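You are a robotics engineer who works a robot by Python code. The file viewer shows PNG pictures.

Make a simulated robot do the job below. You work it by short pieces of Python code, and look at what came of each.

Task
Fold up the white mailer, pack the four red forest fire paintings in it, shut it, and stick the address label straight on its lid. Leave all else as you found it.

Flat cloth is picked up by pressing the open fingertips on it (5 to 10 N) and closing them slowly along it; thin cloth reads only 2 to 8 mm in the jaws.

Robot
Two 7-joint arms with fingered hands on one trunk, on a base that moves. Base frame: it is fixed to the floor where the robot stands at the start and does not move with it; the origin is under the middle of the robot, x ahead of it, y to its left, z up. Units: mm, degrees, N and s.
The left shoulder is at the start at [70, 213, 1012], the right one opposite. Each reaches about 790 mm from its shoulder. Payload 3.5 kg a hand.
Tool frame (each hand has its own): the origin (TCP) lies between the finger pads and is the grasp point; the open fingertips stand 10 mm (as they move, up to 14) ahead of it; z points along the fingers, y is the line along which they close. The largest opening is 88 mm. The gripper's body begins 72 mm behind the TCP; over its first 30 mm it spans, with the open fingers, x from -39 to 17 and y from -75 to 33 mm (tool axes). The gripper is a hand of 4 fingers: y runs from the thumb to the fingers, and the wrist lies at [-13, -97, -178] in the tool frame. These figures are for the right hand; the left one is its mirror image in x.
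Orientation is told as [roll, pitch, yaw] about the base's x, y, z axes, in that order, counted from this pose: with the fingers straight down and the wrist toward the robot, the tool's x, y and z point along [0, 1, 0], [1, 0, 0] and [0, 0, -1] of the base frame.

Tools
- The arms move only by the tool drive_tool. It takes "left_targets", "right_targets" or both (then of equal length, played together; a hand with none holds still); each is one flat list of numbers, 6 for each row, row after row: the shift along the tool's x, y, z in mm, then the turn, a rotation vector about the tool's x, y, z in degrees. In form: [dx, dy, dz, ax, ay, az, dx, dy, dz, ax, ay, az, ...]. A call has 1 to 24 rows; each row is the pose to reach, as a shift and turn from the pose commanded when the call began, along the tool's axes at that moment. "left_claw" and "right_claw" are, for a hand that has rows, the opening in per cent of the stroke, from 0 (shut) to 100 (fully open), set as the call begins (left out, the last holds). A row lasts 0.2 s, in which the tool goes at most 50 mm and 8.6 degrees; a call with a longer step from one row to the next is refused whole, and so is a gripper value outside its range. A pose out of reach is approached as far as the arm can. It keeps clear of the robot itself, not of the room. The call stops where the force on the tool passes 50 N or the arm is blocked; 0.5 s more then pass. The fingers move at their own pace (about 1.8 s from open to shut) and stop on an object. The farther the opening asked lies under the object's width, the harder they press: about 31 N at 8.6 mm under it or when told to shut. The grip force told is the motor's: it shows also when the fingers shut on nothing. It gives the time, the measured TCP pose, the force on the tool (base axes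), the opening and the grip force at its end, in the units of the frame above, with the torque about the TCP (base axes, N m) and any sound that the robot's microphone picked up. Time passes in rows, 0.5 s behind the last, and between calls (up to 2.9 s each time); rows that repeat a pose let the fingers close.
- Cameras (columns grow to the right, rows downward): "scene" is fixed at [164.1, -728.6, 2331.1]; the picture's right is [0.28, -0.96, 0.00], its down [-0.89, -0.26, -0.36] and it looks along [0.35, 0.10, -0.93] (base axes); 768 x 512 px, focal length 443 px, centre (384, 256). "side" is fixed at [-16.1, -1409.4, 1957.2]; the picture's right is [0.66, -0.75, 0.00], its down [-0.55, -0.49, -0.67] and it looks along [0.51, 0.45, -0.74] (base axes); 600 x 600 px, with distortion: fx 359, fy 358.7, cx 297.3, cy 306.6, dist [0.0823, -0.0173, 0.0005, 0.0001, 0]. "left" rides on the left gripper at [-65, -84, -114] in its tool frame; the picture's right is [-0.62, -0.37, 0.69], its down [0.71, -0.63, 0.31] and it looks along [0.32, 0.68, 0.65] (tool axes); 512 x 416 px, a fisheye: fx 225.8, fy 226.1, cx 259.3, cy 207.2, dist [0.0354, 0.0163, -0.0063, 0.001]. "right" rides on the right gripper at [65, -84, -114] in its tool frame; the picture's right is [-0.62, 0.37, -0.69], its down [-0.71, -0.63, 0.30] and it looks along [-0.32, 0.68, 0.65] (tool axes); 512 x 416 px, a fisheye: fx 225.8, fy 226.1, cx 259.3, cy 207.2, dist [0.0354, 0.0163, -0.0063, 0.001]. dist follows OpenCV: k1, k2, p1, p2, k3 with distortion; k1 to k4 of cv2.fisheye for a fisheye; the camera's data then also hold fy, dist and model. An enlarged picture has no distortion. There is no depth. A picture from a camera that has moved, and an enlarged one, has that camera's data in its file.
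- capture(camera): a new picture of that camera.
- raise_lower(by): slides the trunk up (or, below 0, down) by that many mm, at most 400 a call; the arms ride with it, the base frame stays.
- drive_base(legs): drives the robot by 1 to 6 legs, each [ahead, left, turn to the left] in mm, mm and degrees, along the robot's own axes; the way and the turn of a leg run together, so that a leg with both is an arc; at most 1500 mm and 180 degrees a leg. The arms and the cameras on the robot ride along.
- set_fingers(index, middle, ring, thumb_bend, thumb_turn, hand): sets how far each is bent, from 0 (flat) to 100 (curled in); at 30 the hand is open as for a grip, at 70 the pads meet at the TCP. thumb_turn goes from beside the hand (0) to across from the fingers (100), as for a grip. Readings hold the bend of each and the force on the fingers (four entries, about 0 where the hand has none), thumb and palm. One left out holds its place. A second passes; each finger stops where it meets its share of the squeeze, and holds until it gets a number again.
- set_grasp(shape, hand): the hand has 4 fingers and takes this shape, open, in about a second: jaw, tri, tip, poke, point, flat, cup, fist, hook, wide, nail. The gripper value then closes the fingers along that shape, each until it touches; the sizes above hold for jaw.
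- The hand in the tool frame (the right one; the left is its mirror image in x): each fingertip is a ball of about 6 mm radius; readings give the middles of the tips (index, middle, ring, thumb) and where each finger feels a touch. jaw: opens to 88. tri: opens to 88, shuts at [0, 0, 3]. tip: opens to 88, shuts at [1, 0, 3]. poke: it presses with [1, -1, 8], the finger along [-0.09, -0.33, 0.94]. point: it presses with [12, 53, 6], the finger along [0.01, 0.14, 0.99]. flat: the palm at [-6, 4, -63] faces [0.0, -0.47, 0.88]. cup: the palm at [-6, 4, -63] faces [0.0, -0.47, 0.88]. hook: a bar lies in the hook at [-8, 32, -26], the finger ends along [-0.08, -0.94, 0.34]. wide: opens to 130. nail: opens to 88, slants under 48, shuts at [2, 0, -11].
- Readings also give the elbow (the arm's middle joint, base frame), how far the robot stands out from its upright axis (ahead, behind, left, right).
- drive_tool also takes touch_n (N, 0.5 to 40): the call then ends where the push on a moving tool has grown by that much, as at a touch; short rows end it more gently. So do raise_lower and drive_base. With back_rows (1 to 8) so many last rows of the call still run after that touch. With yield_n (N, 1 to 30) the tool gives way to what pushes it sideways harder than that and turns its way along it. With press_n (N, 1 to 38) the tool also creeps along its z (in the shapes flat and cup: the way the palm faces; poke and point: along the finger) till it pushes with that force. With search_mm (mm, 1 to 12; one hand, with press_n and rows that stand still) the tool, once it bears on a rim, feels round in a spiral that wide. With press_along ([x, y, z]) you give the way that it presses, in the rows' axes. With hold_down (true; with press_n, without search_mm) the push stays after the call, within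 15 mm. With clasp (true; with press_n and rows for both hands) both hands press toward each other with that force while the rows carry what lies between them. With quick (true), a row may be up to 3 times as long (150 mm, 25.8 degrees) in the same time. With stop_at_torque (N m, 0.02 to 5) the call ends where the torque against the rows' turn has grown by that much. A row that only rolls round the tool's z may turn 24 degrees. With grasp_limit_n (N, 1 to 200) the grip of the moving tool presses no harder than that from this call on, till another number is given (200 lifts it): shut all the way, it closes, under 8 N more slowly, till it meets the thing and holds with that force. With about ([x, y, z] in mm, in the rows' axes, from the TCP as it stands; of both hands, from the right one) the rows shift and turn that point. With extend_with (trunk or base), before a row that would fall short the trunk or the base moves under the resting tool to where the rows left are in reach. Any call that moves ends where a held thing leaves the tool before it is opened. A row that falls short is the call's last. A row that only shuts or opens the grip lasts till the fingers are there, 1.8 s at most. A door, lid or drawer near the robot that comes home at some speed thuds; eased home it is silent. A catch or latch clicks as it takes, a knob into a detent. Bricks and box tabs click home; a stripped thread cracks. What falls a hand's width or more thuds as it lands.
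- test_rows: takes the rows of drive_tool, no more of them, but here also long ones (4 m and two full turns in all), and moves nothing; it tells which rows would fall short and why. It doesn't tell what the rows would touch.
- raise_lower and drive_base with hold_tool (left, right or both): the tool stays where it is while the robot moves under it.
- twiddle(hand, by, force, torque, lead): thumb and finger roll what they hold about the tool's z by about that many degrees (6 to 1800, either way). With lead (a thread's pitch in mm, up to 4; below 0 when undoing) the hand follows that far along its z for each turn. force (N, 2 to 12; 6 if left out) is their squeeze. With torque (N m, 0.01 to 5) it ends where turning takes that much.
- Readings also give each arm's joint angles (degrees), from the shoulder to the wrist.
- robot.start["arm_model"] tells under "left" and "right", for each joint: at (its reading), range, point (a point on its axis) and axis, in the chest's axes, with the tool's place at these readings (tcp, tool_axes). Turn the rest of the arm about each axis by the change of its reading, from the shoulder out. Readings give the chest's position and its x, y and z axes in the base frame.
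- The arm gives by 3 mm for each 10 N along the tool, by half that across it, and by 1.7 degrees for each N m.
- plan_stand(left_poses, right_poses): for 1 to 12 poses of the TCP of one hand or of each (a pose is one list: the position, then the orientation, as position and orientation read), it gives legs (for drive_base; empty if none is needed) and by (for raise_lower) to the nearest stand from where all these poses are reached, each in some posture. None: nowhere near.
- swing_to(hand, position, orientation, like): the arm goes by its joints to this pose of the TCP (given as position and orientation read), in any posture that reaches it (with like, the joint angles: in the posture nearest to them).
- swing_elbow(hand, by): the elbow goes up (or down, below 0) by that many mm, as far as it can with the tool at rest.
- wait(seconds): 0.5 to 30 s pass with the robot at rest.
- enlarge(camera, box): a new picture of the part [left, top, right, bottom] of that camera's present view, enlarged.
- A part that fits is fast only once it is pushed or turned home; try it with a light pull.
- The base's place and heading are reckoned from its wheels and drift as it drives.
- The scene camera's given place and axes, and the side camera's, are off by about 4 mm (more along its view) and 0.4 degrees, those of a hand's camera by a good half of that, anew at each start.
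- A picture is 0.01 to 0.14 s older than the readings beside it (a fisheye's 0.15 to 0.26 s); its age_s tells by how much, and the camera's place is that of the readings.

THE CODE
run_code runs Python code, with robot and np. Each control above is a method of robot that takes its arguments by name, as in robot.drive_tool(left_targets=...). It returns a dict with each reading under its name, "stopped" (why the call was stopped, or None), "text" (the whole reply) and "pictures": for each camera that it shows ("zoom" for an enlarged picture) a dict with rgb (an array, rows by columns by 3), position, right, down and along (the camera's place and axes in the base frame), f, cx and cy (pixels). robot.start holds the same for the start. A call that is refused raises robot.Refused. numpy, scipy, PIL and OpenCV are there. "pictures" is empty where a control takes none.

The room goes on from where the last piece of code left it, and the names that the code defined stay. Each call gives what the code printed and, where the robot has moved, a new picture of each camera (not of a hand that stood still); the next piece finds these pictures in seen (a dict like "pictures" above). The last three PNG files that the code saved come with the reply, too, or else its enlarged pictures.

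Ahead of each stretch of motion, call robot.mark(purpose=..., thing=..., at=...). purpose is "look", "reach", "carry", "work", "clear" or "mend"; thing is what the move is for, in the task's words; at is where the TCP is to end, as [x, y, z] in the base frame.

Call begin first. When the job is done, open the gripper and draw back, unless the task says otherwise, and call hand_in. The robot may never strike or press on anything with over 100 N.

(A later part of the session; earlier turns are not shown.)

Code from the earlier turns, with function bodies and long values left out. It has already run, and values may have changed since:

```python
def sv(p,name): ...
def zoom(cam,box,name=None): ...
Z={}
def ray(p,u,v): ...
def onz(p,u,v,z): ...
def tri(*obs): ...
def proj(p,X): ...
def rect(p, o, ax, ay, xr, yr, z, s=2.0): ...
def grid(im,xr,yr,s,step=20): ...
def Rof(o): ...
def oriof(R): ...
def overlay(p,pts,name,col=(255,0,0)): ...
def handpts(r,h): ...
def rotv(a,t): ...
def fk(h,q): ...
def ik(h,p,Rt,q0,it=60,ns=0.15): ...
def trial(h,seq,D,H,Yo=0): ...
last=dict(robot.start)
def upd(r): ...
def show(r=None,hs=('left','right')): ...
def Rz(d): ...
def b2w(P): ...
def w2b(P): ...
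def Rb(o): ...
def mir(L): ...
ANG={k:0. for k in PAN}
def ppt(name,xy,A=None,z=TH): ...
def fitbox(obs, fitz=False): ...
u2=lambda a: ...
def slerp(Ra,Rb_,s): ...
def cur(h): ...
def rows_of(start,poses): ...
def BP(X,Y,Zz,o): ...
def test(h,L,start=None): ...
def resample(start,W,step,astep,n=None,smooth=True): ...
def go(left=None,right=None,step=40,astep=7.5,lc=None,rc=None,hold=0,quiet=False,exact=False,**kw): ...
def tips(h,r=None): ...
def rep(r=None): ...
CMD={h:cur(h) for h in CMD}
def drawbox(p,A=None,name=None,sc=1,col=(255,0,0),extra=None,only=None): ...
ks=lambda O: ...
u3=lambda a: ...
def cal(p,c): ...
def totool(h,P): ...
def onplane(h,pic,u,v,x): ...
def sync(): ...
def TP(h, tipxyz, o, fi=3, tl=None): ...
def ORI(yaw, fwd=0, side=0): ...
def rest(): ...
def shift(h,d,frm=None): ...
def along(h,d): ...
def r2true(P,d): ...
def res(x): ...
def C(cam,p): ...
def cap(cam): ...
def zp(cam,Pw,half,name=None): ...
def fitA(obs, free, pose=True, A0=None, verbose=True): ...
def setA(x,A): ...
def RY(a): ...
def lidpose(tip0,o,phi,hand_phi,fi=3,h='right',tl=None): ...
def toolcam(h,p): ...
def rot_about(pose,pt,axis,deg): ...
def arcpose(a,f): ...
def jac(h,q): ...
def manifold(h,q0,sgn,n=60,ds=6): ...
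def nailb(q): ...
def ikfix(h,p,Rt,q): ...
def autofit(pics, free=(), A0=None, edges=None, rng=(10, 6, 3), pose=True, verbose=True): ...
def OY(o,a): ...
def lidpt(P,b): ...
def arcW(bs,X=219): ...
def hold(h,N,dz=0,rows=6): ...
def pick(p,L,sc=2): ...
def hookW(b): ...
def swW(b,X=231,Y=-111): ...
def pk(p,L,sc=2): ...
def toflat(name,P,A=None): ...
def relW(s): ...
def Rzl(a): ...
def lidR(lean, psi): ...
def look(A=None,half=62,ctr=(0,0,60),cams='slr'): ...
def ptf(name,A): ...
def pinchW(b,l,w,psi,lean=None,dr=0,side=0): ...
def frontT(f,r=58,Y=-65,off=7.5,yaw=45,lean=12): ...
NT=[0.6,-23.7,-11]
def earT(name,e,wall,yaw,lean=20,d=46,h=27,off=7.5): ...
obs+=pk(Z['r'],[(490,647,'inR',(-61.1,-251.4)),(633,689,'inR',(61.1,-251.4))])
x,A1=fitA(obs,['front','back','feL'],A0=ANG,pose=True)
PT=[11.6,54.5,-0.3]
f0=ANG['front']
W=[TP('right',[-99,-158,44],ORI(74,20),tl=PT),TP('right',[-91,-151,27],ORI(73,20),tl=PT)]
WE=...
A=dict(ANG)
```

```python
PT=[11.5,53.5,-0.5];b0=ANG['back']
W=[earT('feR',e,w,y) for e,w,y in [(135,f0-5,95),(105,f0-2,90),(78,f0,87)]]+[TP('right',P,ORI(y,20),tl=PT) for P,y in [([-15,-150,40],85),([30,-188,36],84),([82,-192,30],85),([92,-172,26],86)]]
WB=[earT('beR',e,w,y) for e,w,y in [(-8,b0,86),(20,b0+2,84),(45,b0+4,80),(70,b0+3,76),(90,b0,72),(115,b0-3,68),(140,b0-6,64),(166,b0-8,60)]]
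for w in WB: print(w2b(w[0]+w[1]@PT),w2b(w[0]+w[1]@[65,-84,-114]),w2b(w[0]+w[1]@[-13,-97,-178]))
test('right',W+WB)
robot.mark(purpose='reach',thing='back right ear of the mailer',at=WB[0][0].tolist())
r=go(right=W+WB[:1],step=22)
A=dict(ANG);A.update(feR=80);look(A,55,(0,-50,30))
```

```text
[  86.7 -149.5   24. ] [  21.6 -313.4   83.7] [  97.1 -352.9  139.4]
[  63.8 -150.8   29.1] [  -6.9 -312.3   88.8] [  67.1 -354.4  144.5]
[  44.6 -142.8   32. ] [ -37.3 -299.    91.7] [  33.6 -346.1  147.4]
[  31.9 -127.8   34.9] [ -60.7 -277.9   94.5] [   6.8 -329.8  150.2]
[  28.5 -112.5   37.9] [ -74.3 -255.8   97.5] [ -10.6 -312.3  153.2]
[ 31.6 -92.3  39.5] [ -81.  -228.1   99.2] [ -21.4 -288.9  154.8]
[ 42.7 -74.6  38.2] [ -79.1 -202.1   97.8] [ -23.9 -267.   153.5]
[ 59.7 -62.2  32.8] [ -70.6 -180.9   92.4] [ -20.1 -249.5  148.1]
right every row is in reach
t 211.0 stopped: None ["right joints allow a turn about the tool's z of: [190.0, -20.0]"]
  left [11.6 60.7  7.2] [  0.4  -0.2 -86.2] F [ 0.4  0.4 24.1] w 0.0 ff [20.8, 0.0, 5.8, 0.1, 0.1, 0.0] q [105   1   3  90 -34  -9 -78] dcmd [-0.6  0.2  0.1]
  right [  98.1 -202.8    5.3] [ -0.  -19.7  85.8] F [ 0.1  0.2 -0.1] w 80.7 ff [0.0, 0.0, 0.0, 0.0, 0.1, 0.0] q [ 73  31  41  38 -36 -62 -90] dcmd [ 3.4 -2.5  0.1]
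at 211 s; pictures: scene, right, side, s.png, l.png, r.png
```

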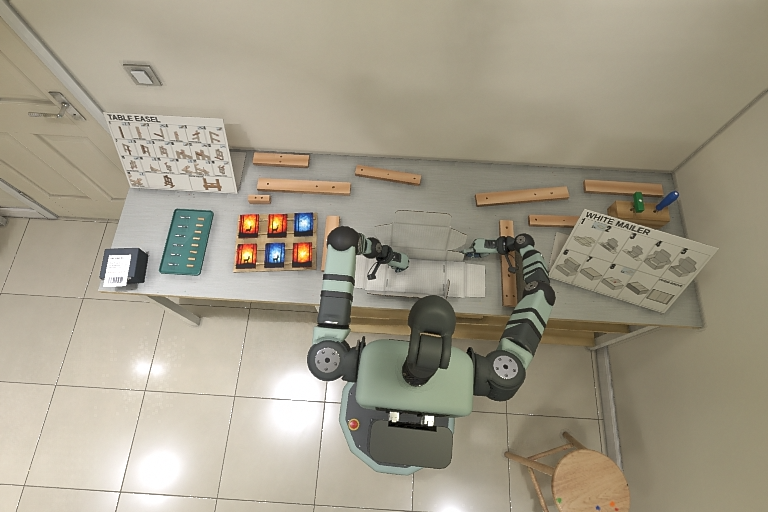

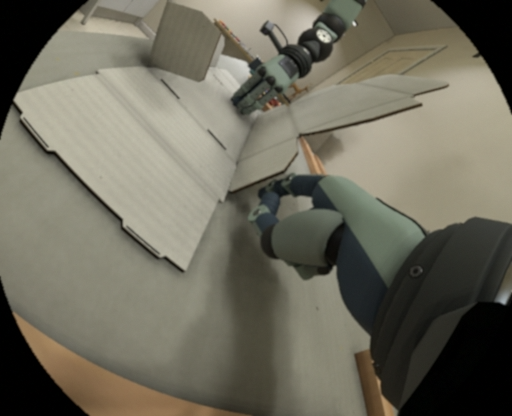

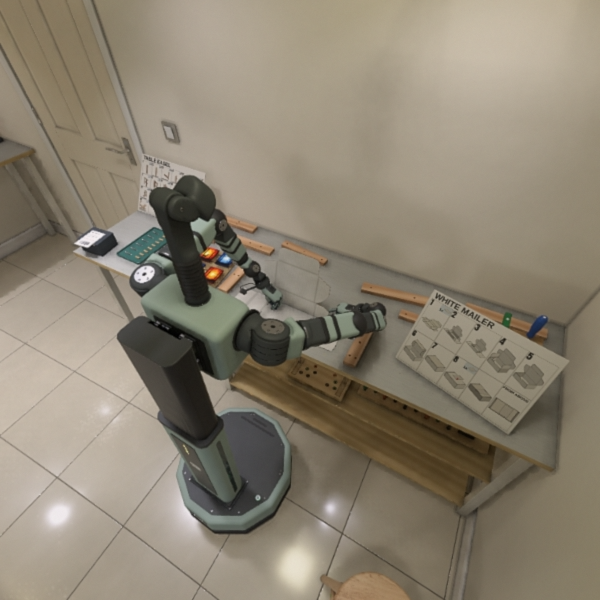

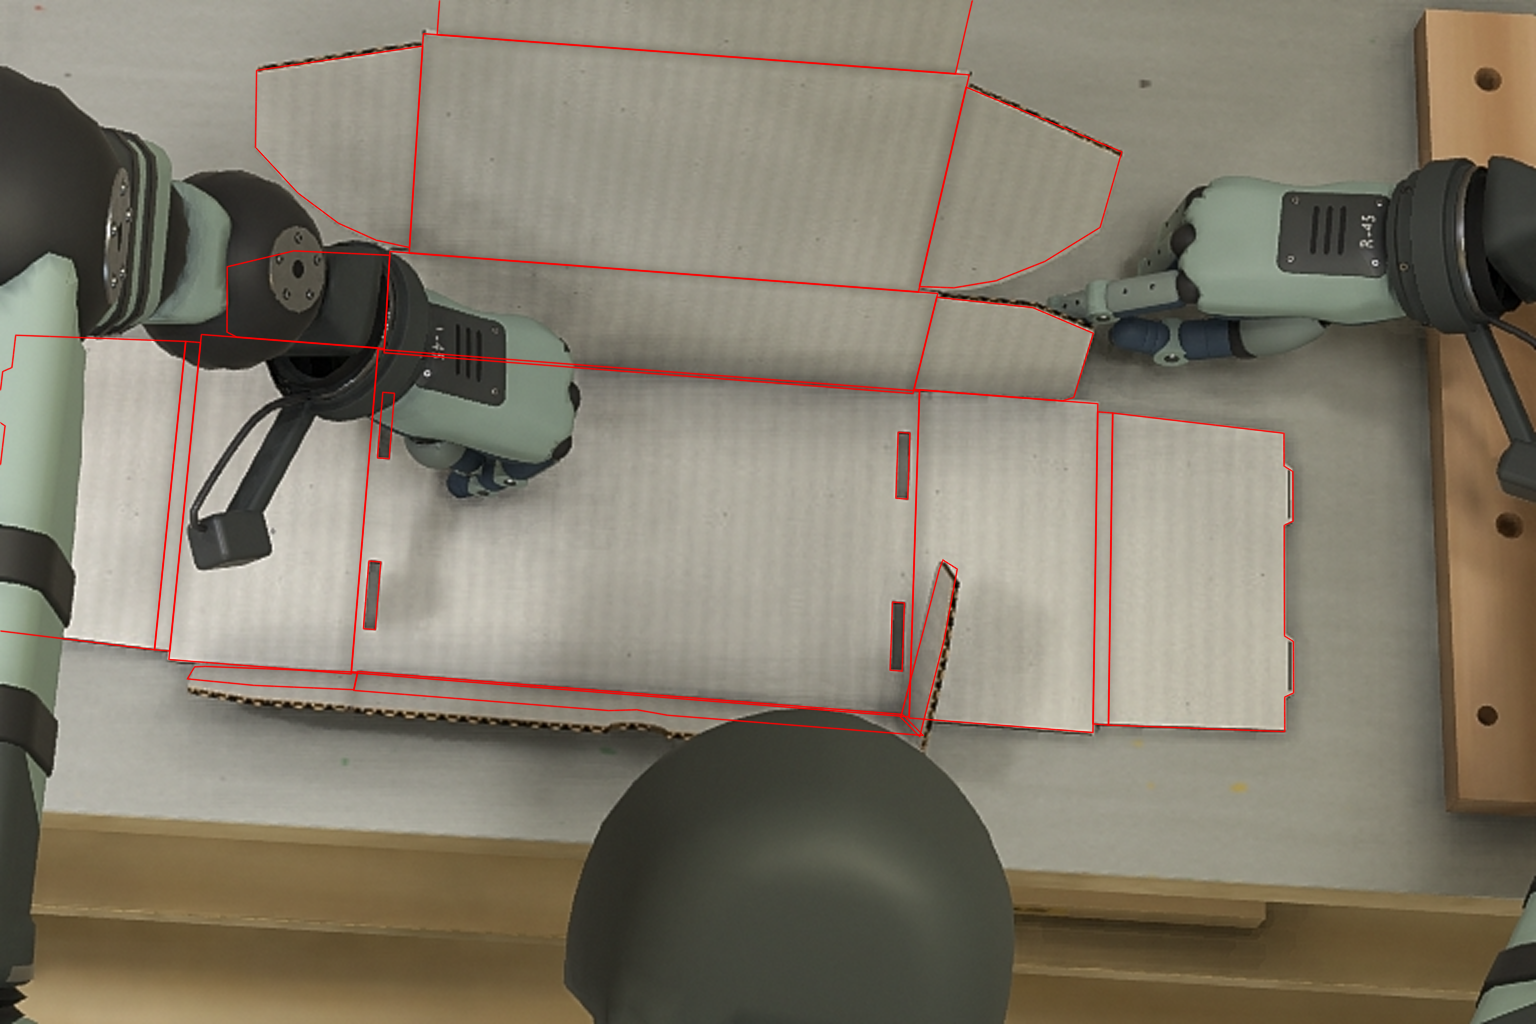

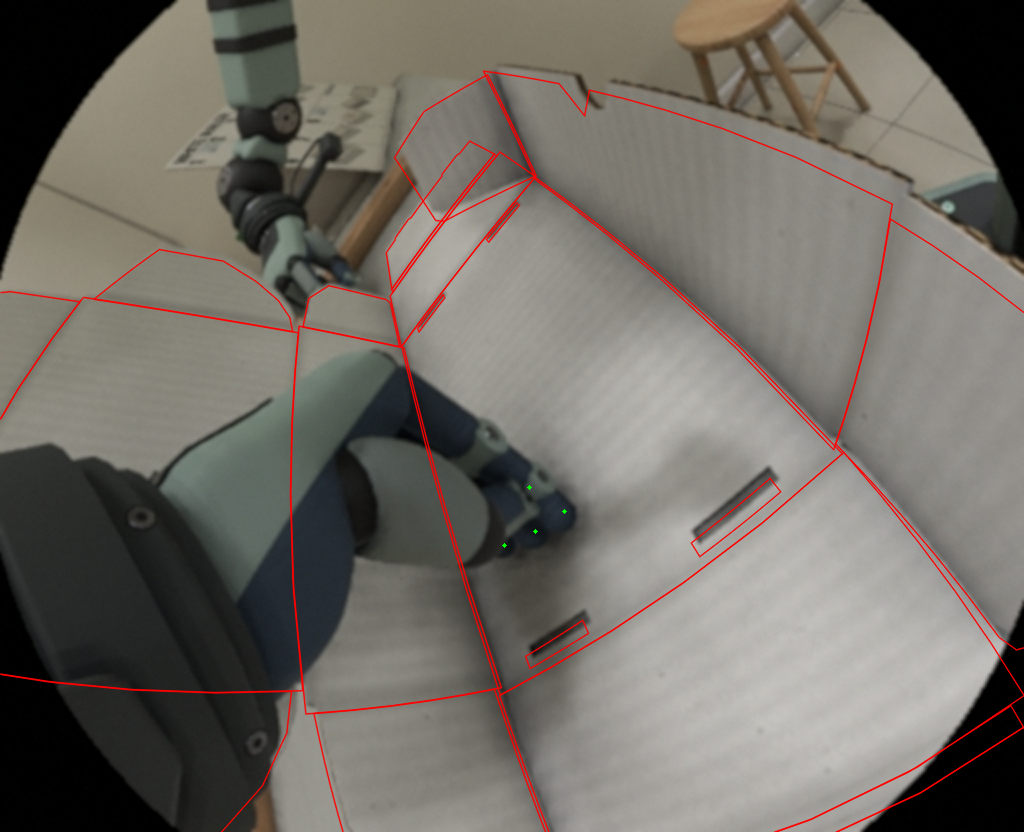

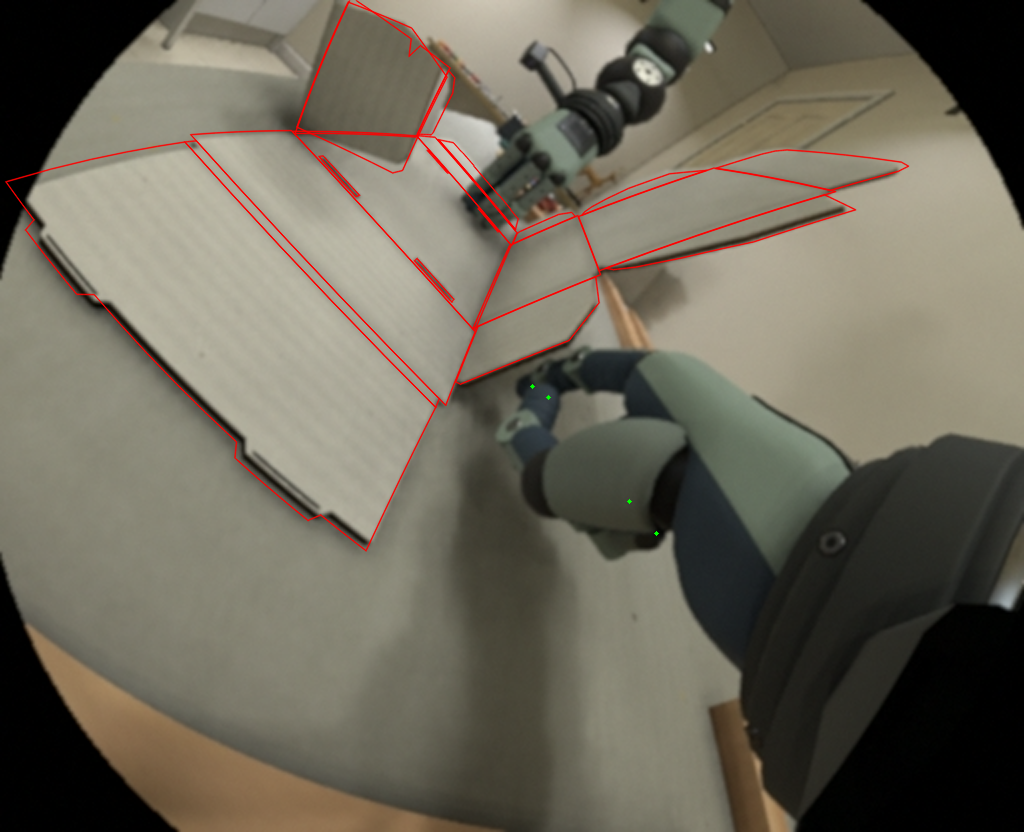

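```python
ANG.update(feR=80,front=62)
WB=[earT('beR',e,w,y,h=17,d=48) for e,w,y in [(0,b0,86),(20,b0+2,84),(45,b0+3,80),(70,b0+2,76),(90,b0,72),(115,b0-2,68),(140,b0-3,65),(166,b0-4,62)]]
WR=[earT('beR',e,w,y,h=h,d=48) for e,w,y,h in [(140,b0-3,64,18),(110,b0-2,64,20),(80,b0,62,24)]]+[TP('right',[22,-150,50],ORI(58,16),tl=PT)]
test('right',WB+WR)
robot.mark(purpose='work',thing='back right ear of the mailer',at=WB[-1][0].tolist())
r=go(right=WB,step=13)
print(tips('right')[0])
A=dict(ANG);A.update(beR=163,back=b0-4);look(A,55,(0,-30,30))
```

```text
right every row is in reach
t 214.8 stopped: None ["right joints allow a turn about the tool's z of: [280.0, -150.0]"]
  left [11.6 60.6  7.1] [  0.4  -0.3 -86.2] F [-0.   0.5 24.7] w 0.0 ff [20.9, 0.0, 5.7, 0.0, 0.1, 0.0] q [105   1   3  90 -34  -9 -78] dcmd [-0.6  0.1 -0. ]
  right [  42.6 -112.2    3.1] [ -0.1 -20.   62.1] F [-1.5  0.2  0.7] w 0.0 ff [0.7, 0.0, 0.0, 0.1, 0.1, 0.0] q [ 92  32  22  90 -34  -4 -92] dcmd [ 1.9 -2.3 -0.9]
[ 55.  -62.5  21.3]
at 215 s; pictures: scene, right, side, s.png, l.png, r.png
```

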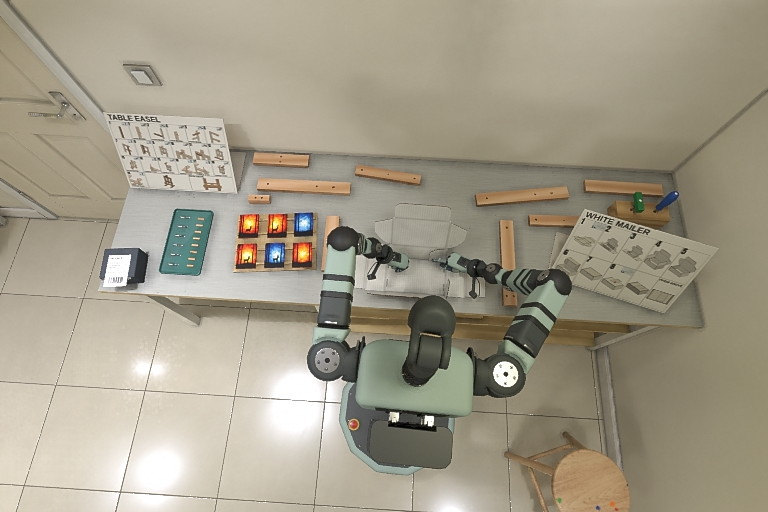

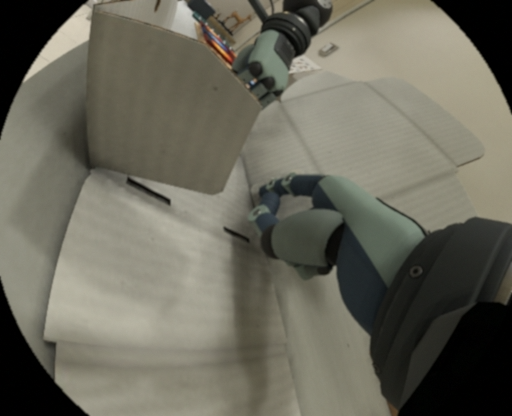

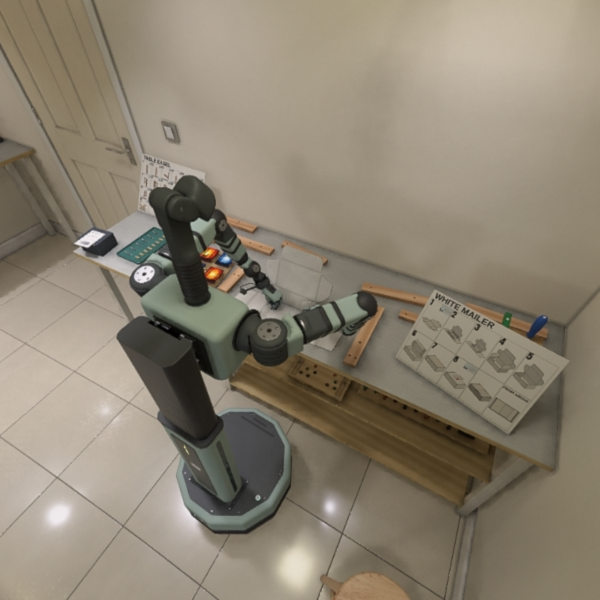

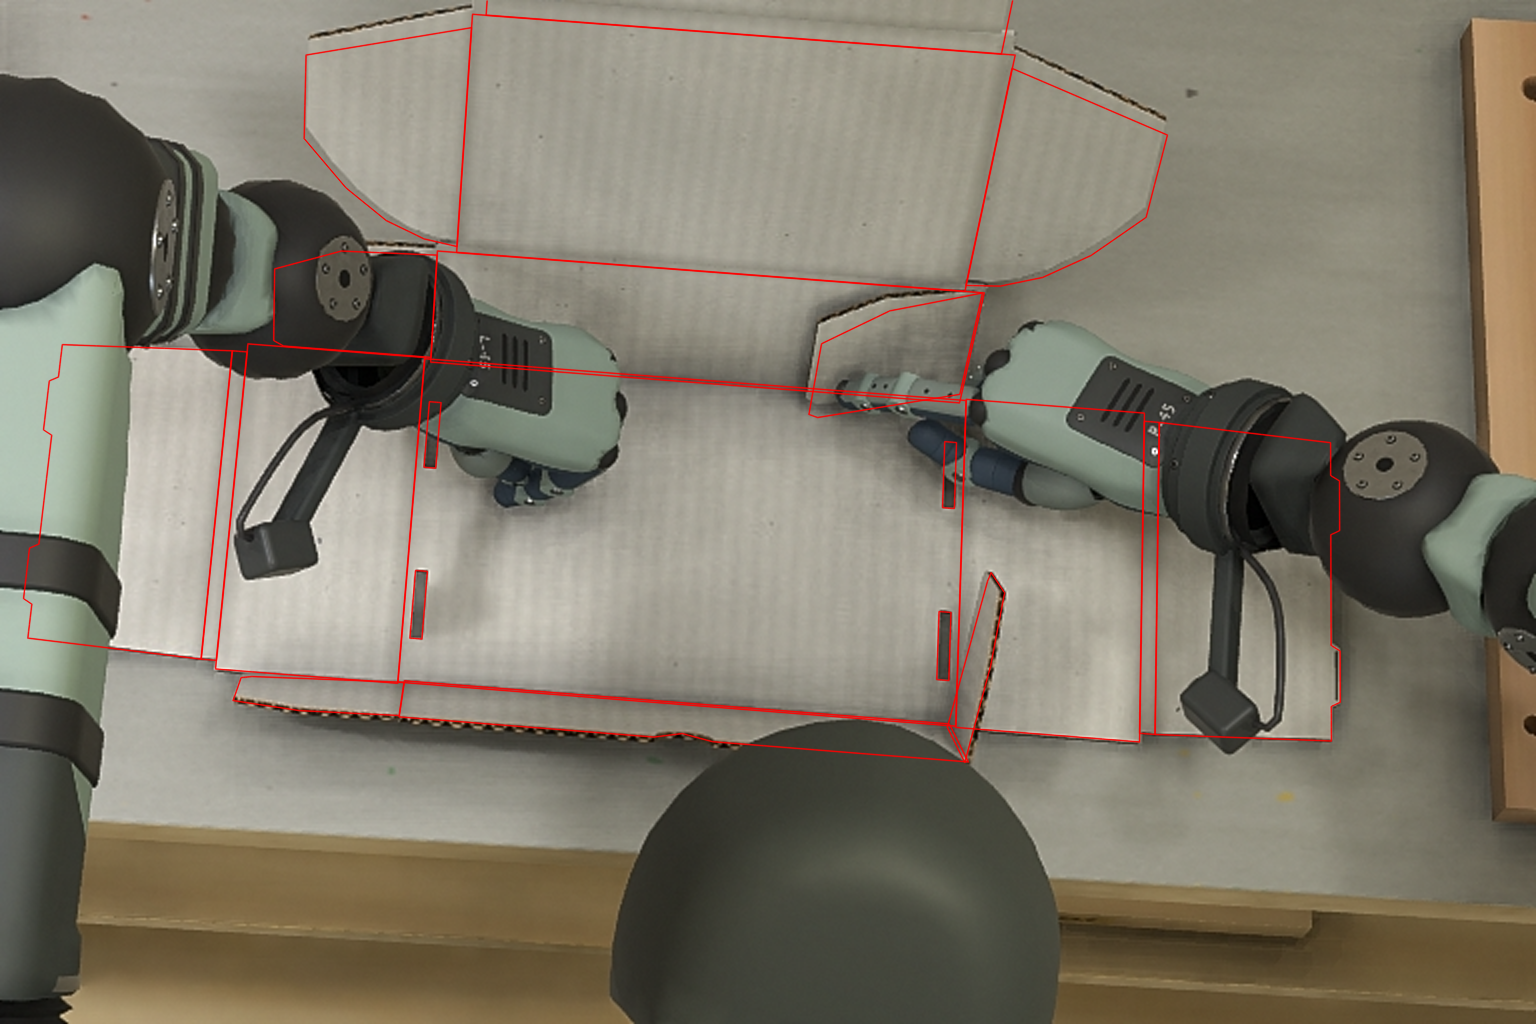

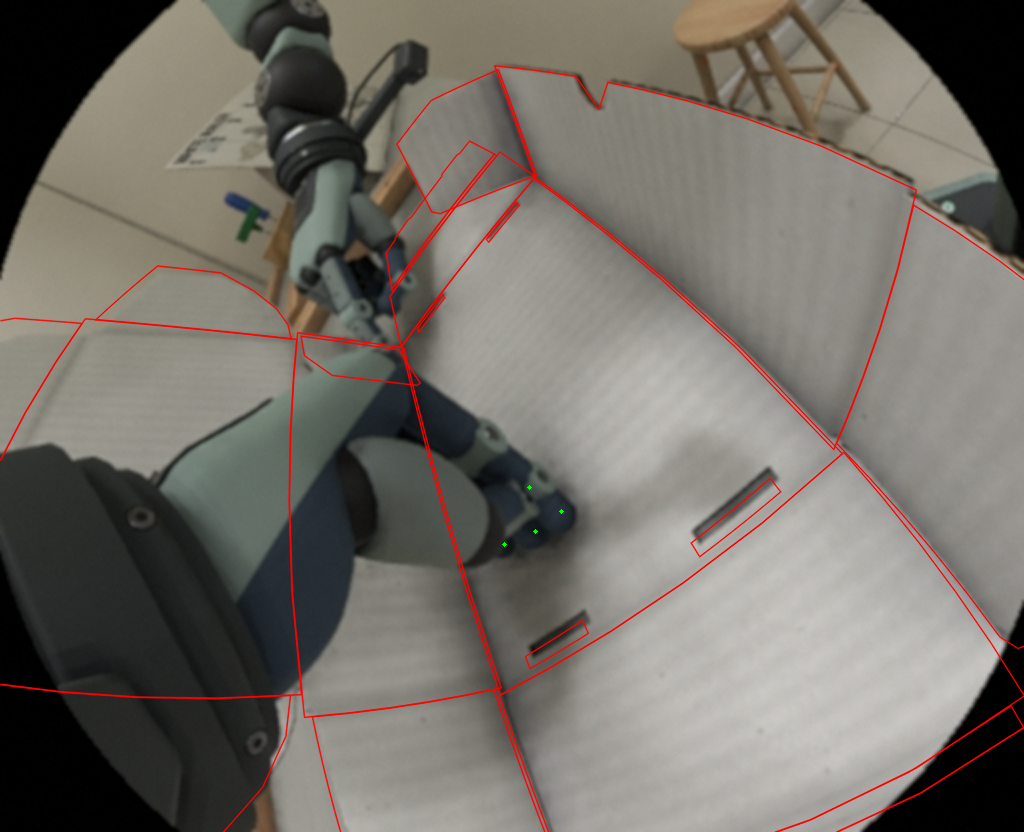

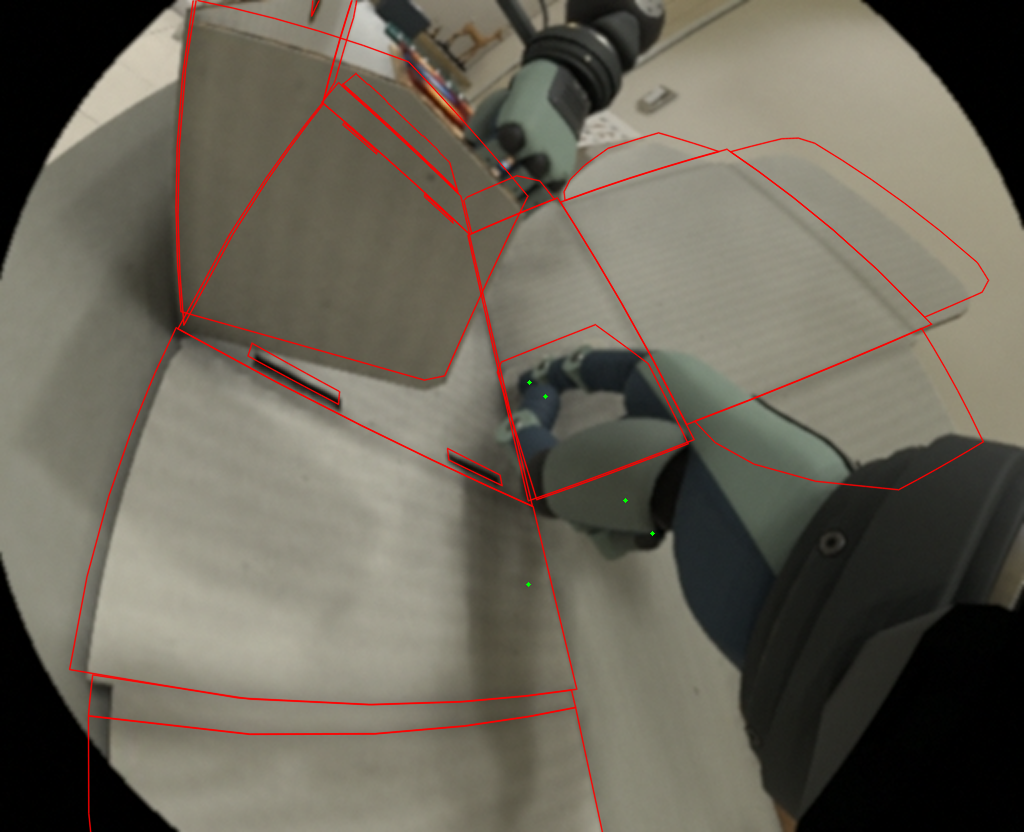

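```python
b0=72
WR=[earT('beR',e,w,y,h=h,d=48) for e,w,y,h in [(140,b0-1,64,18),(110,b0,64,19),(80,b0,66,22)]]+[TP('right',[20,-150,42],ORI(70,18),tl=PT)]
robot.mark(purpose='clear',thing='back right ear of the mailer',at=WR[-1][0].tolist())
r=go(right=WR,step=20,quiet=True)
def frontP(f,lean,r=50,Y=42,dr=0,A0=None,h='left'):
    A=dict(A0 or ANG);A['front']=f;P=ppt('front',[-67-r-dr,Y],A,1)[0];R=Rb(ORI(0,lean))
    return b2w(P)-R@np.array([0,0,3.]),R
rest()
WL=[BP(5,60,45,ORI(-76)),BP(-35,55,92,ORI(-45,6)),BP(-85,45,102,ORI(-12,15)),frontP(62,20,dr=42)]
WR=[TP('right',[5,-175,55],ORI(76,14),tl=PT),TP('right',[-35,-282,45],ORI(90,8),tl=NT)]
test('left',WL+[frontP(62,20),frontP(75,7),frontP(88,-6)]);test('right',WR+[TP('right',[-35,-245,8],ORI(90,8),tl=NT)])
robot.mark(purpose='reach',thing='front wall of the mailer',at=WL[-1][0].tolist())
r=go(left=WL,right=WR,step=30,lc=62)
rest()
A=dict(ANG);A.update(beR=85,back=72);look(A,62,(0,-30,30))
```

```text
left left hand would fall short: row 3, 4, 5, 6 (row 3: the arm would meet the robot's body; short by 8.0 mm and 5.0 degrees; another posture of the arm reaches the last pose; with extend_with the robot looks for a place from which the rows are in reach)
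right every row is in reach
t 219.8 stopped: None ["left hand out of reach, approached as far as the arm can: row 10 (row 10: the arm would meet the robot's body; short by 11.0 mm and 7.0 degrees)", "left joints allow a turn about the tool's z of: [0.0, 0.0]", "right joints allow a turn about the tool's z of: [100.0, -120.0]"]
  left [-73.   50.4  90.1] [  0.7 -11.7 -21. ] F [ 0.6 -0.4 -0.1] w 16.8 ff [0.0, 0.0, 0.0, 0.1, 0.0, 0.0] q [119 -21  32 138  52  61  42] dcmd [0. 0. 0.]
  right [ -26.4 -250.5   37.7] [-0.1 -9.7 86.3] F [-0.6 -0.3  0.4] w 0.0 ff [0.0, 0.0, 0.0, 0.0, 0.0, 0.0] q [ 110   38   -1   93  -34  -35 -107] dcmd [0. 0. 0.]
at 221 s; pictures: scene, right, left, side, s.png, l.png, r.png
```

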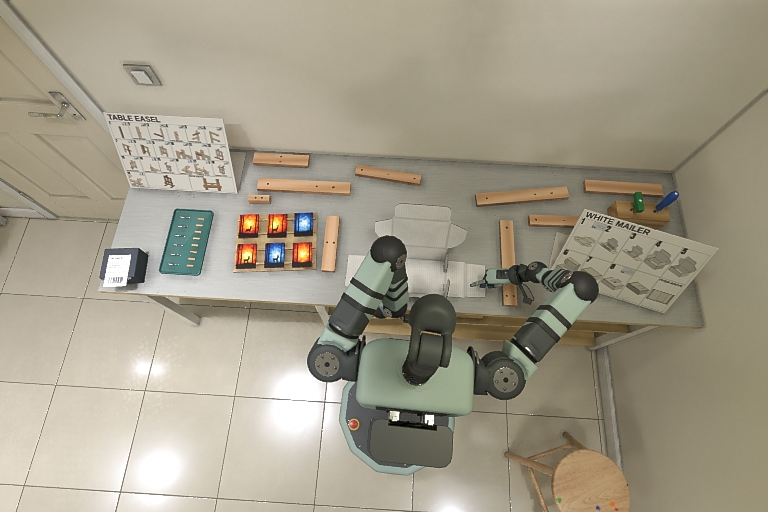

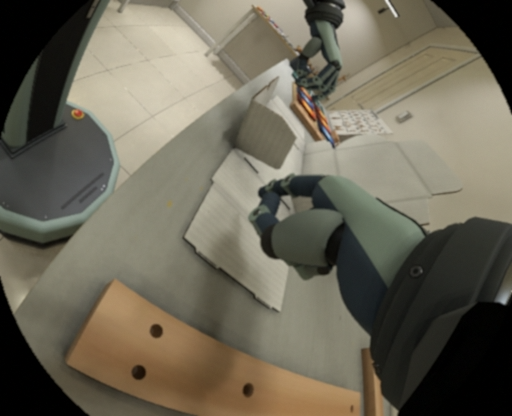

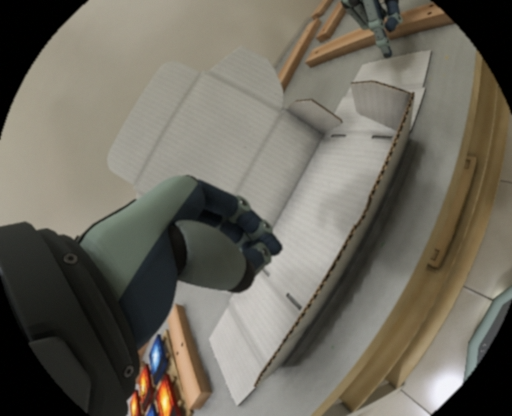

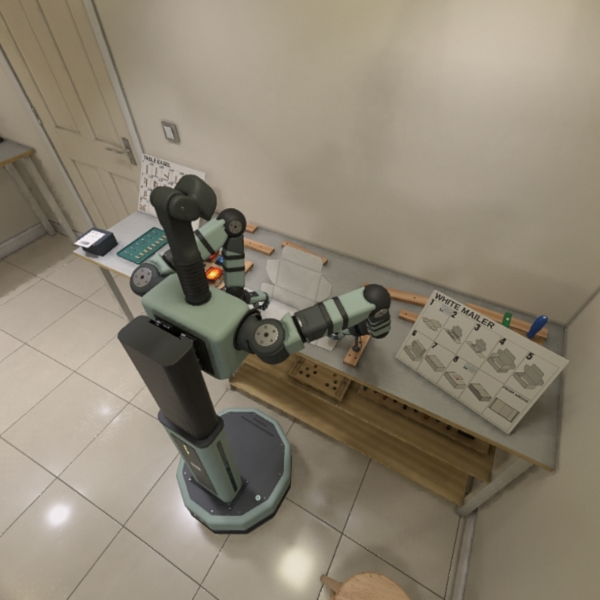

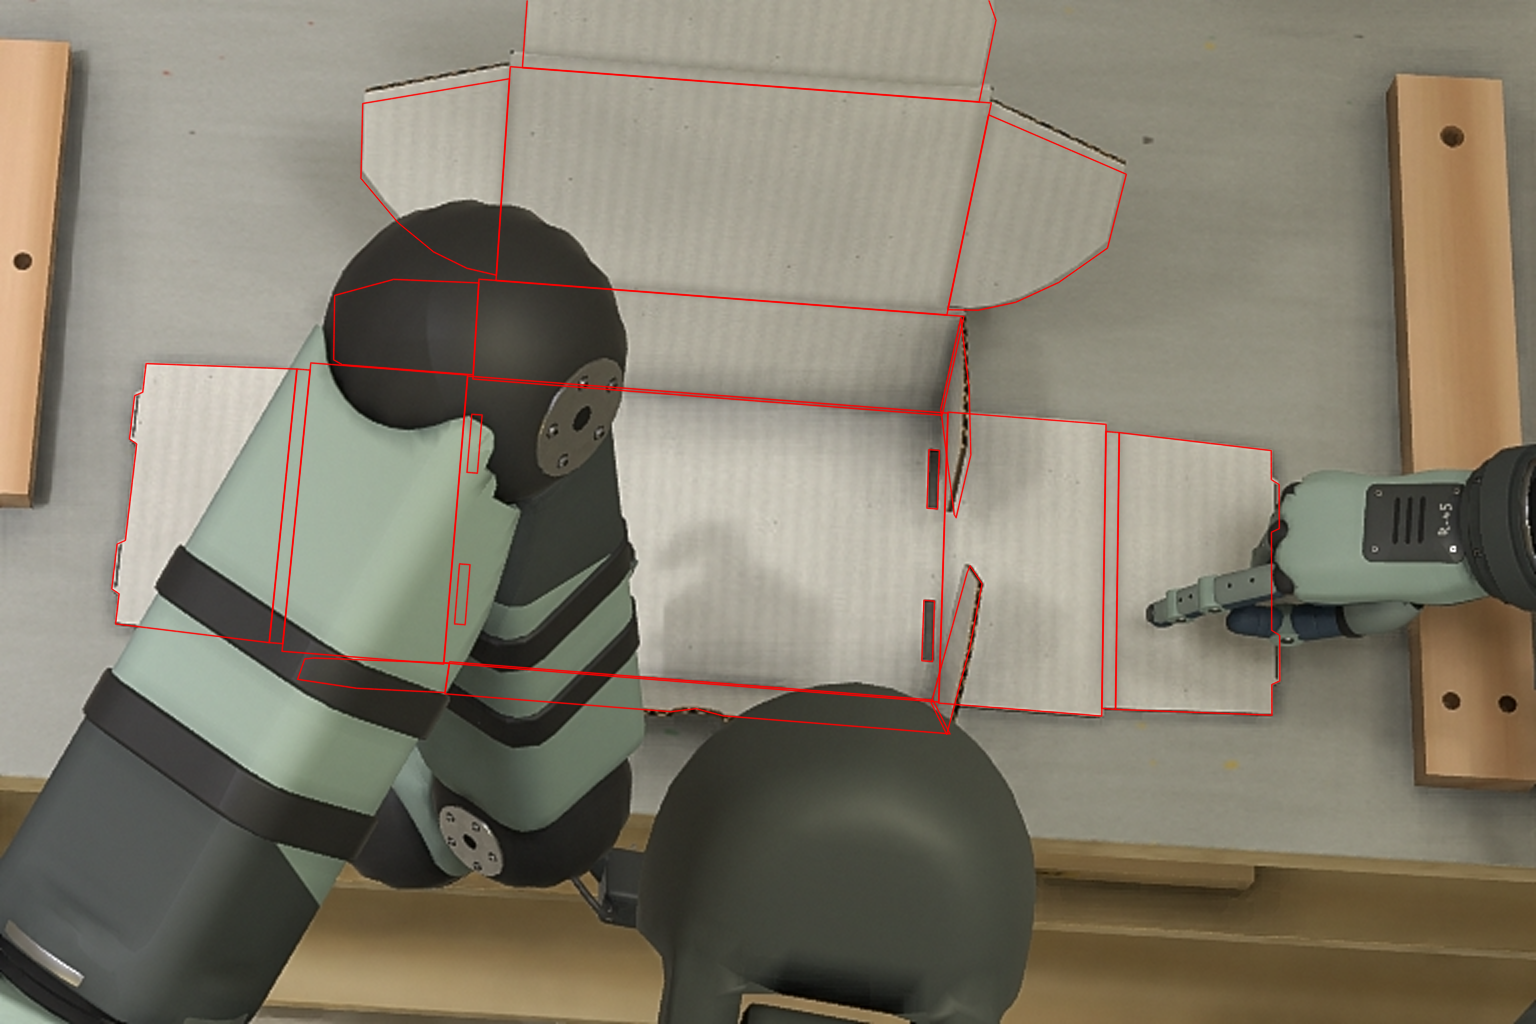

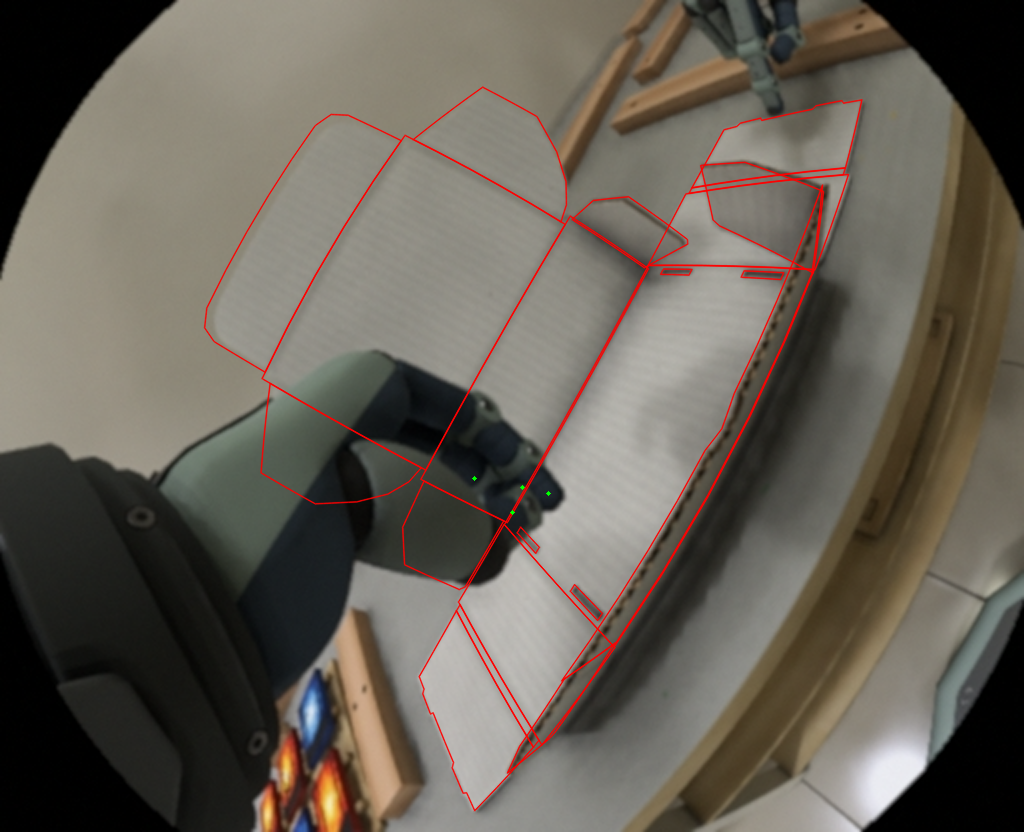

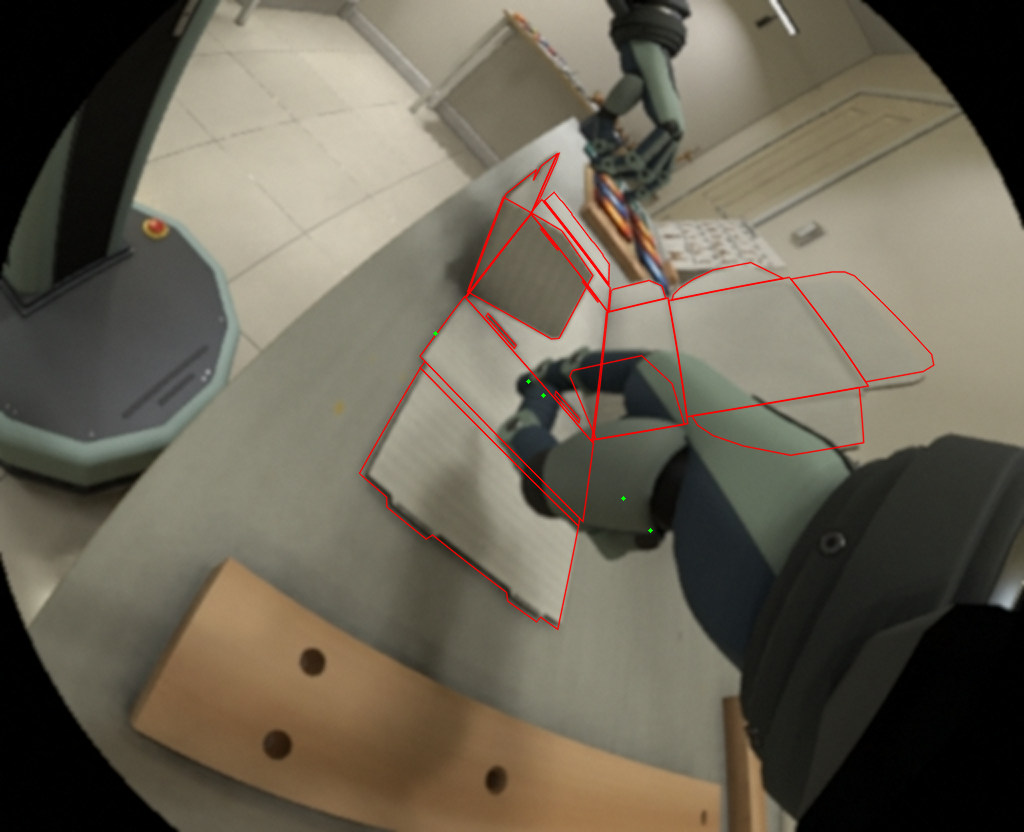

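```python
print(last['left_fingertips'],last['left_bend'],last['left_shape'],last['left_gripper_force'],last['left_elbow'],w2b(last['left_elbow']))
ANG.update(beR=87,back=70)
def ok(h,L,start=None):
    t=robot.test_rows(**{h+'_targets':rows_of(start or CMD[h],L)})['text'].split('\n')[0]
    if 'every row' not in t: print(h,t);return False
    return True
def frontP(f,lean,r=50,Y=42,dr=0,A0=None,side=-30,yaw=0):
    A=dict(A0 or ANG);A['front']=f;P=ppt('front',[-67-r-dr,Y],A,1)[0];R=Rb(ORI(yaw,lean))@rotv([0,1,0],np.radians(side))
    return b2w(P)-R@np.array([0,0,3.]),R
for side,lean,yaw,Y in [(-30,14,0,42),(-30,8,0,42),(-40,14,0,45),(-30,14,-10,45),(-20,5,-10,50)]:
    L=[frontP(62,lean,dr=40,side=side,yaw=yaw,Y=Y),frontP(62,lean,side=side,yaw=yaw,Y=Y),frontP(88,lean-26,side=side,yaw=yaw,Y=Y)]
    print(side,lean,yaw,w2b(L[1][0]+L[1][1]@[13,-97,-178]),ok('left',L))
```

```text
[[-4.8, -0.8, -4.2], [9.5, 2.4, -6.8], [23.5, 33.0, -0.5], [1.8, 7.0, -6.5]] [75.0, 75.0, 45.0, 83.0, 100.0] jaw 0.0 [555.0, -647.5, 1313.0] [-131.   101.2  513.2]
left left hand would fall short: row 1, 2, 3 (row 1: the arm would meet the robot's body; short by 28.0 mm and 25.0 degrees; another posture of the arm reaches the last pose; with extend_with the robot looks for a place from which the rows are in reach)
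-30 14 0 [-221.   143.8  167.4] False
left left hand would fall short: row 3 (row 3: joint 2, 5 at its end (1 is at the shoulder); short by 23.0 mm and 26.0 degrees; another posture of the arm reaches the last pose; with extend_with the robot looks for a place from which the rows are in reach)
-30 8 0 [-207.5  143.8  180.4] False
left left hand would fall short: row 3 (row 3: the arm would meet the robot's body; short by 19.0 mm and 22.0 degrees; another posture of the arm reaches the last pose; with extend_with the robot looks for a place from which the rows are in reach)
-40 14 0 [-216.1  171.3  148.1] False
left left hand would fall short: row 1 (row 1: the arm can't take that pose from this posture; short by 27.0 mm and 21.0 degrees; another posture of the arm reaches the last pose; with extend_with the robot looks for a place from which the rows are in reach)
-30 14 -10 [-201.3  167.9  167.4] False
-20 5 -10 [-187.   142.3  201.7] True
at 223 s; pictures: scene, side
```

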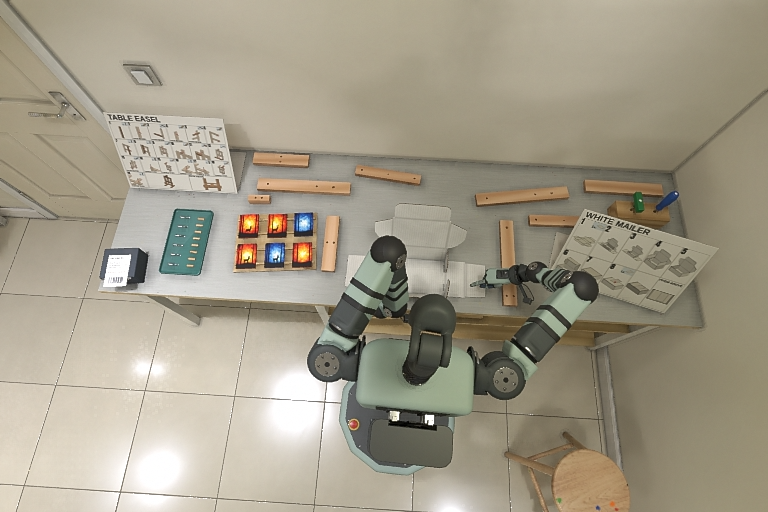

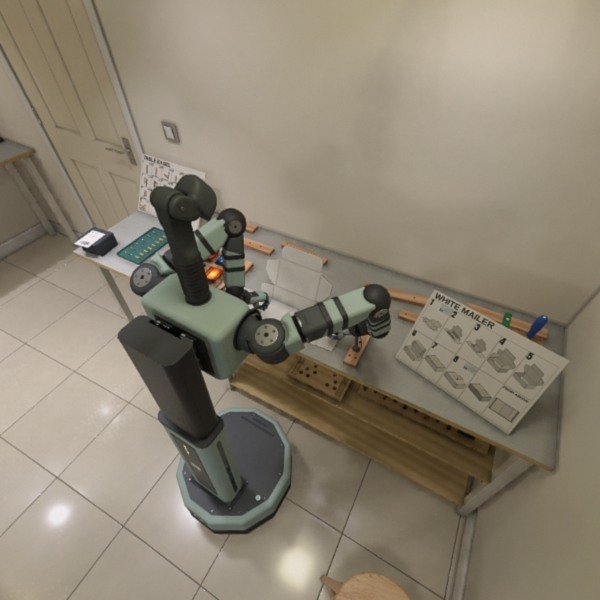

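```python
zoom('left',[190,160,330,300],'z.png')
for side,lean,yaw,Y in [(-20,5,-5,50),(-20,9,-8,50),(-20,9,-8,65),(-15,8,-5,65),(-25,10,-5,70),(-10,5,-5,60),(-20,12,-10,70)]:
    L=[frontP(62,lean,dr=38,side=side,yaw=yaw,Y=Y),frontP(62,lean,side=side,yaw=yaw,Y=Y),frontP(88,lean-26,side=side,yaw=yaw,Y=Y)]
    L.append(shift('left',[0,0,25],L[-1]))
    print(side,lean,yaw,Y,w2b(L[1][0]+L[1][1]@[13,-97,-178]),ok('left',L))
```

```text
-20 5 -5 50 [-194.7  133.5  201.7] True
left left hand would fall short: row 2, 3, 4 (row 2: joint 2, 5 at its end (1 is at the shoulder); short by 18.0 mm and 0.0 degrees; another posture of the arm reaches the last pose; with extend_with the robot looks for a place from which the rows are in reach)
-20 9 -8 50 [-200.7  140.3  193.5] False
-20 9 -8 65 [-200.7  155.3  193.5] True
left left hand would fall short: row 1, 3 (row 1: the arm would meet the robot's body; short by 18.0 mm and 10.0 degrees; another posture of the arm reaches the last pose; with extend_with the robot looks for a place from which the rows are in reach)
-15 8 -5 65 [-204.8  134.6  201.4] False
left left hand would fall short: row 3, 4 (row 3: joint 2, 5 at its end (1 is at the shoulder); short by 23.0 mm and 25.0 degrees; another posture of the arm reaches the last pose; with extend_with the robot looks for a place from which the rows are in reach)
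-25 10 -5 70 [-205.4  168.7  184.4] False
-10 5 -5 60 [-198.2  113.8  212. ] True
left left hand would fall short: row 3, 4 (row 3: joint 2, 5 at its end (1 is at the shoulder); short by 23.0 mm and 25.0 degrees; another posture of the arm reaches the last pose; with extend_with the robot looks for a place from which the rows are in reach)
-20 12 -10 70 [-205.   165.5  187. ] False
at 226 s; pictures: scene, side, z.png
```

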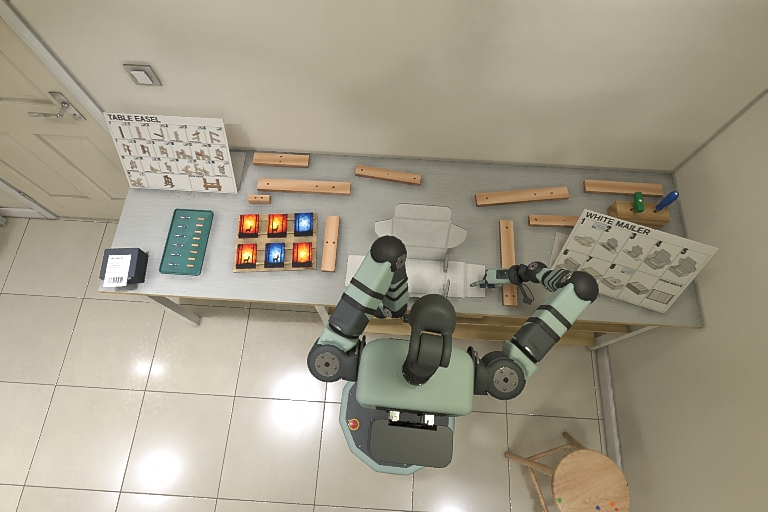

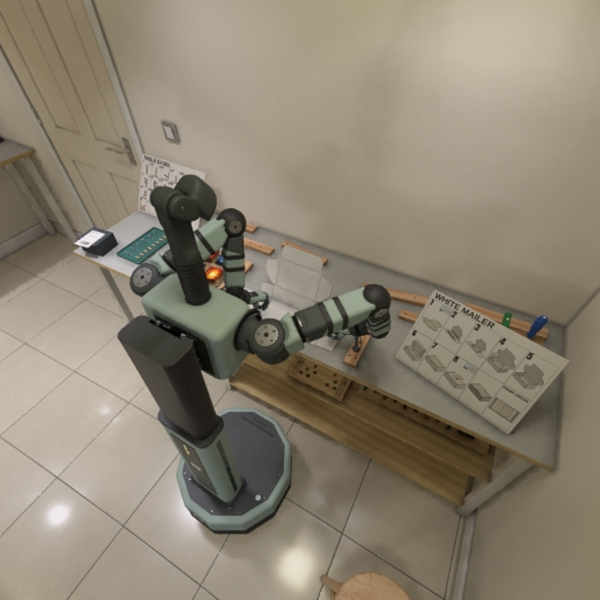

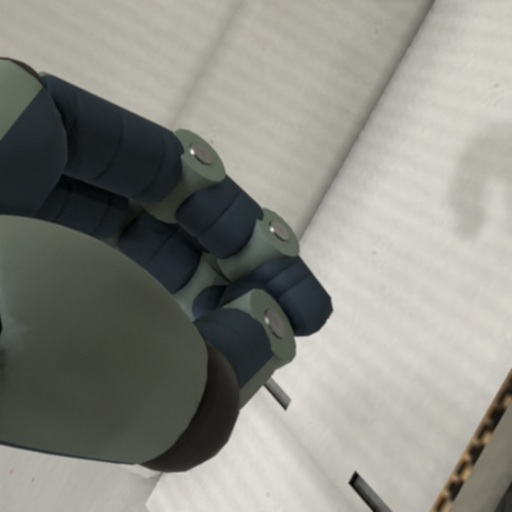

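```python
robot.mark(purpose='mend',thing='left hand (free the thumb, elbow out)',at=CMD['left'][0].tolist())
r=upd(robot.set_grasp(shape='jaw',hand='left'));print(last['left_fingertips'],last['left_bend'])
r=upd(robot.swing_elbow(hand='left',by=-60));rep(r);print(w2b(last['left_elbow']));print(last['left_fingertips'],last['left_bend'])
```

```text
[[-5.8, 46.6, 2.7], [10.0, 48.3, 2.4], [23.1, 50.2, -0.2], [0.7, -46.0, 2.2]] [33.0, 32.0, 30.0, 7.0, 100.0]
t 228.7 stopped: None []
  left [-75.   51.5  89.6] [  0.8 -11.7 -21. ] F [0.5 0.4 0.3] w 85.3 ff [0.0, 0.0, 0.0, 0.0, 0.1, 0.0] q [104   0  48 137  77  64  34] dcmd [-2.3 -0.5  0.3]
  right [ -26.1 -250.3   37.9] [-0.1 -9.7 86.3] F [ 0.6 -0.   0.5] w 0.0 ff [0.0, 0.1, 0.1, 0.0, 0.0, 0.0] q [ 110   38   -1   93  -34  -35 -107] dcmd [ 0.2 -1.7 -1.3]
[-85.6 198.  447.5]
[[-4.2, 48.6, 1.4], [8.9, 50.2, 2.4], [23.1, 50.2, -0.2], [-0.4, -51.1, 1.3]] [31.0, 30.0, 30.0, 33.0, 97.0]
at 229 s; pictures: scene, left, side
```

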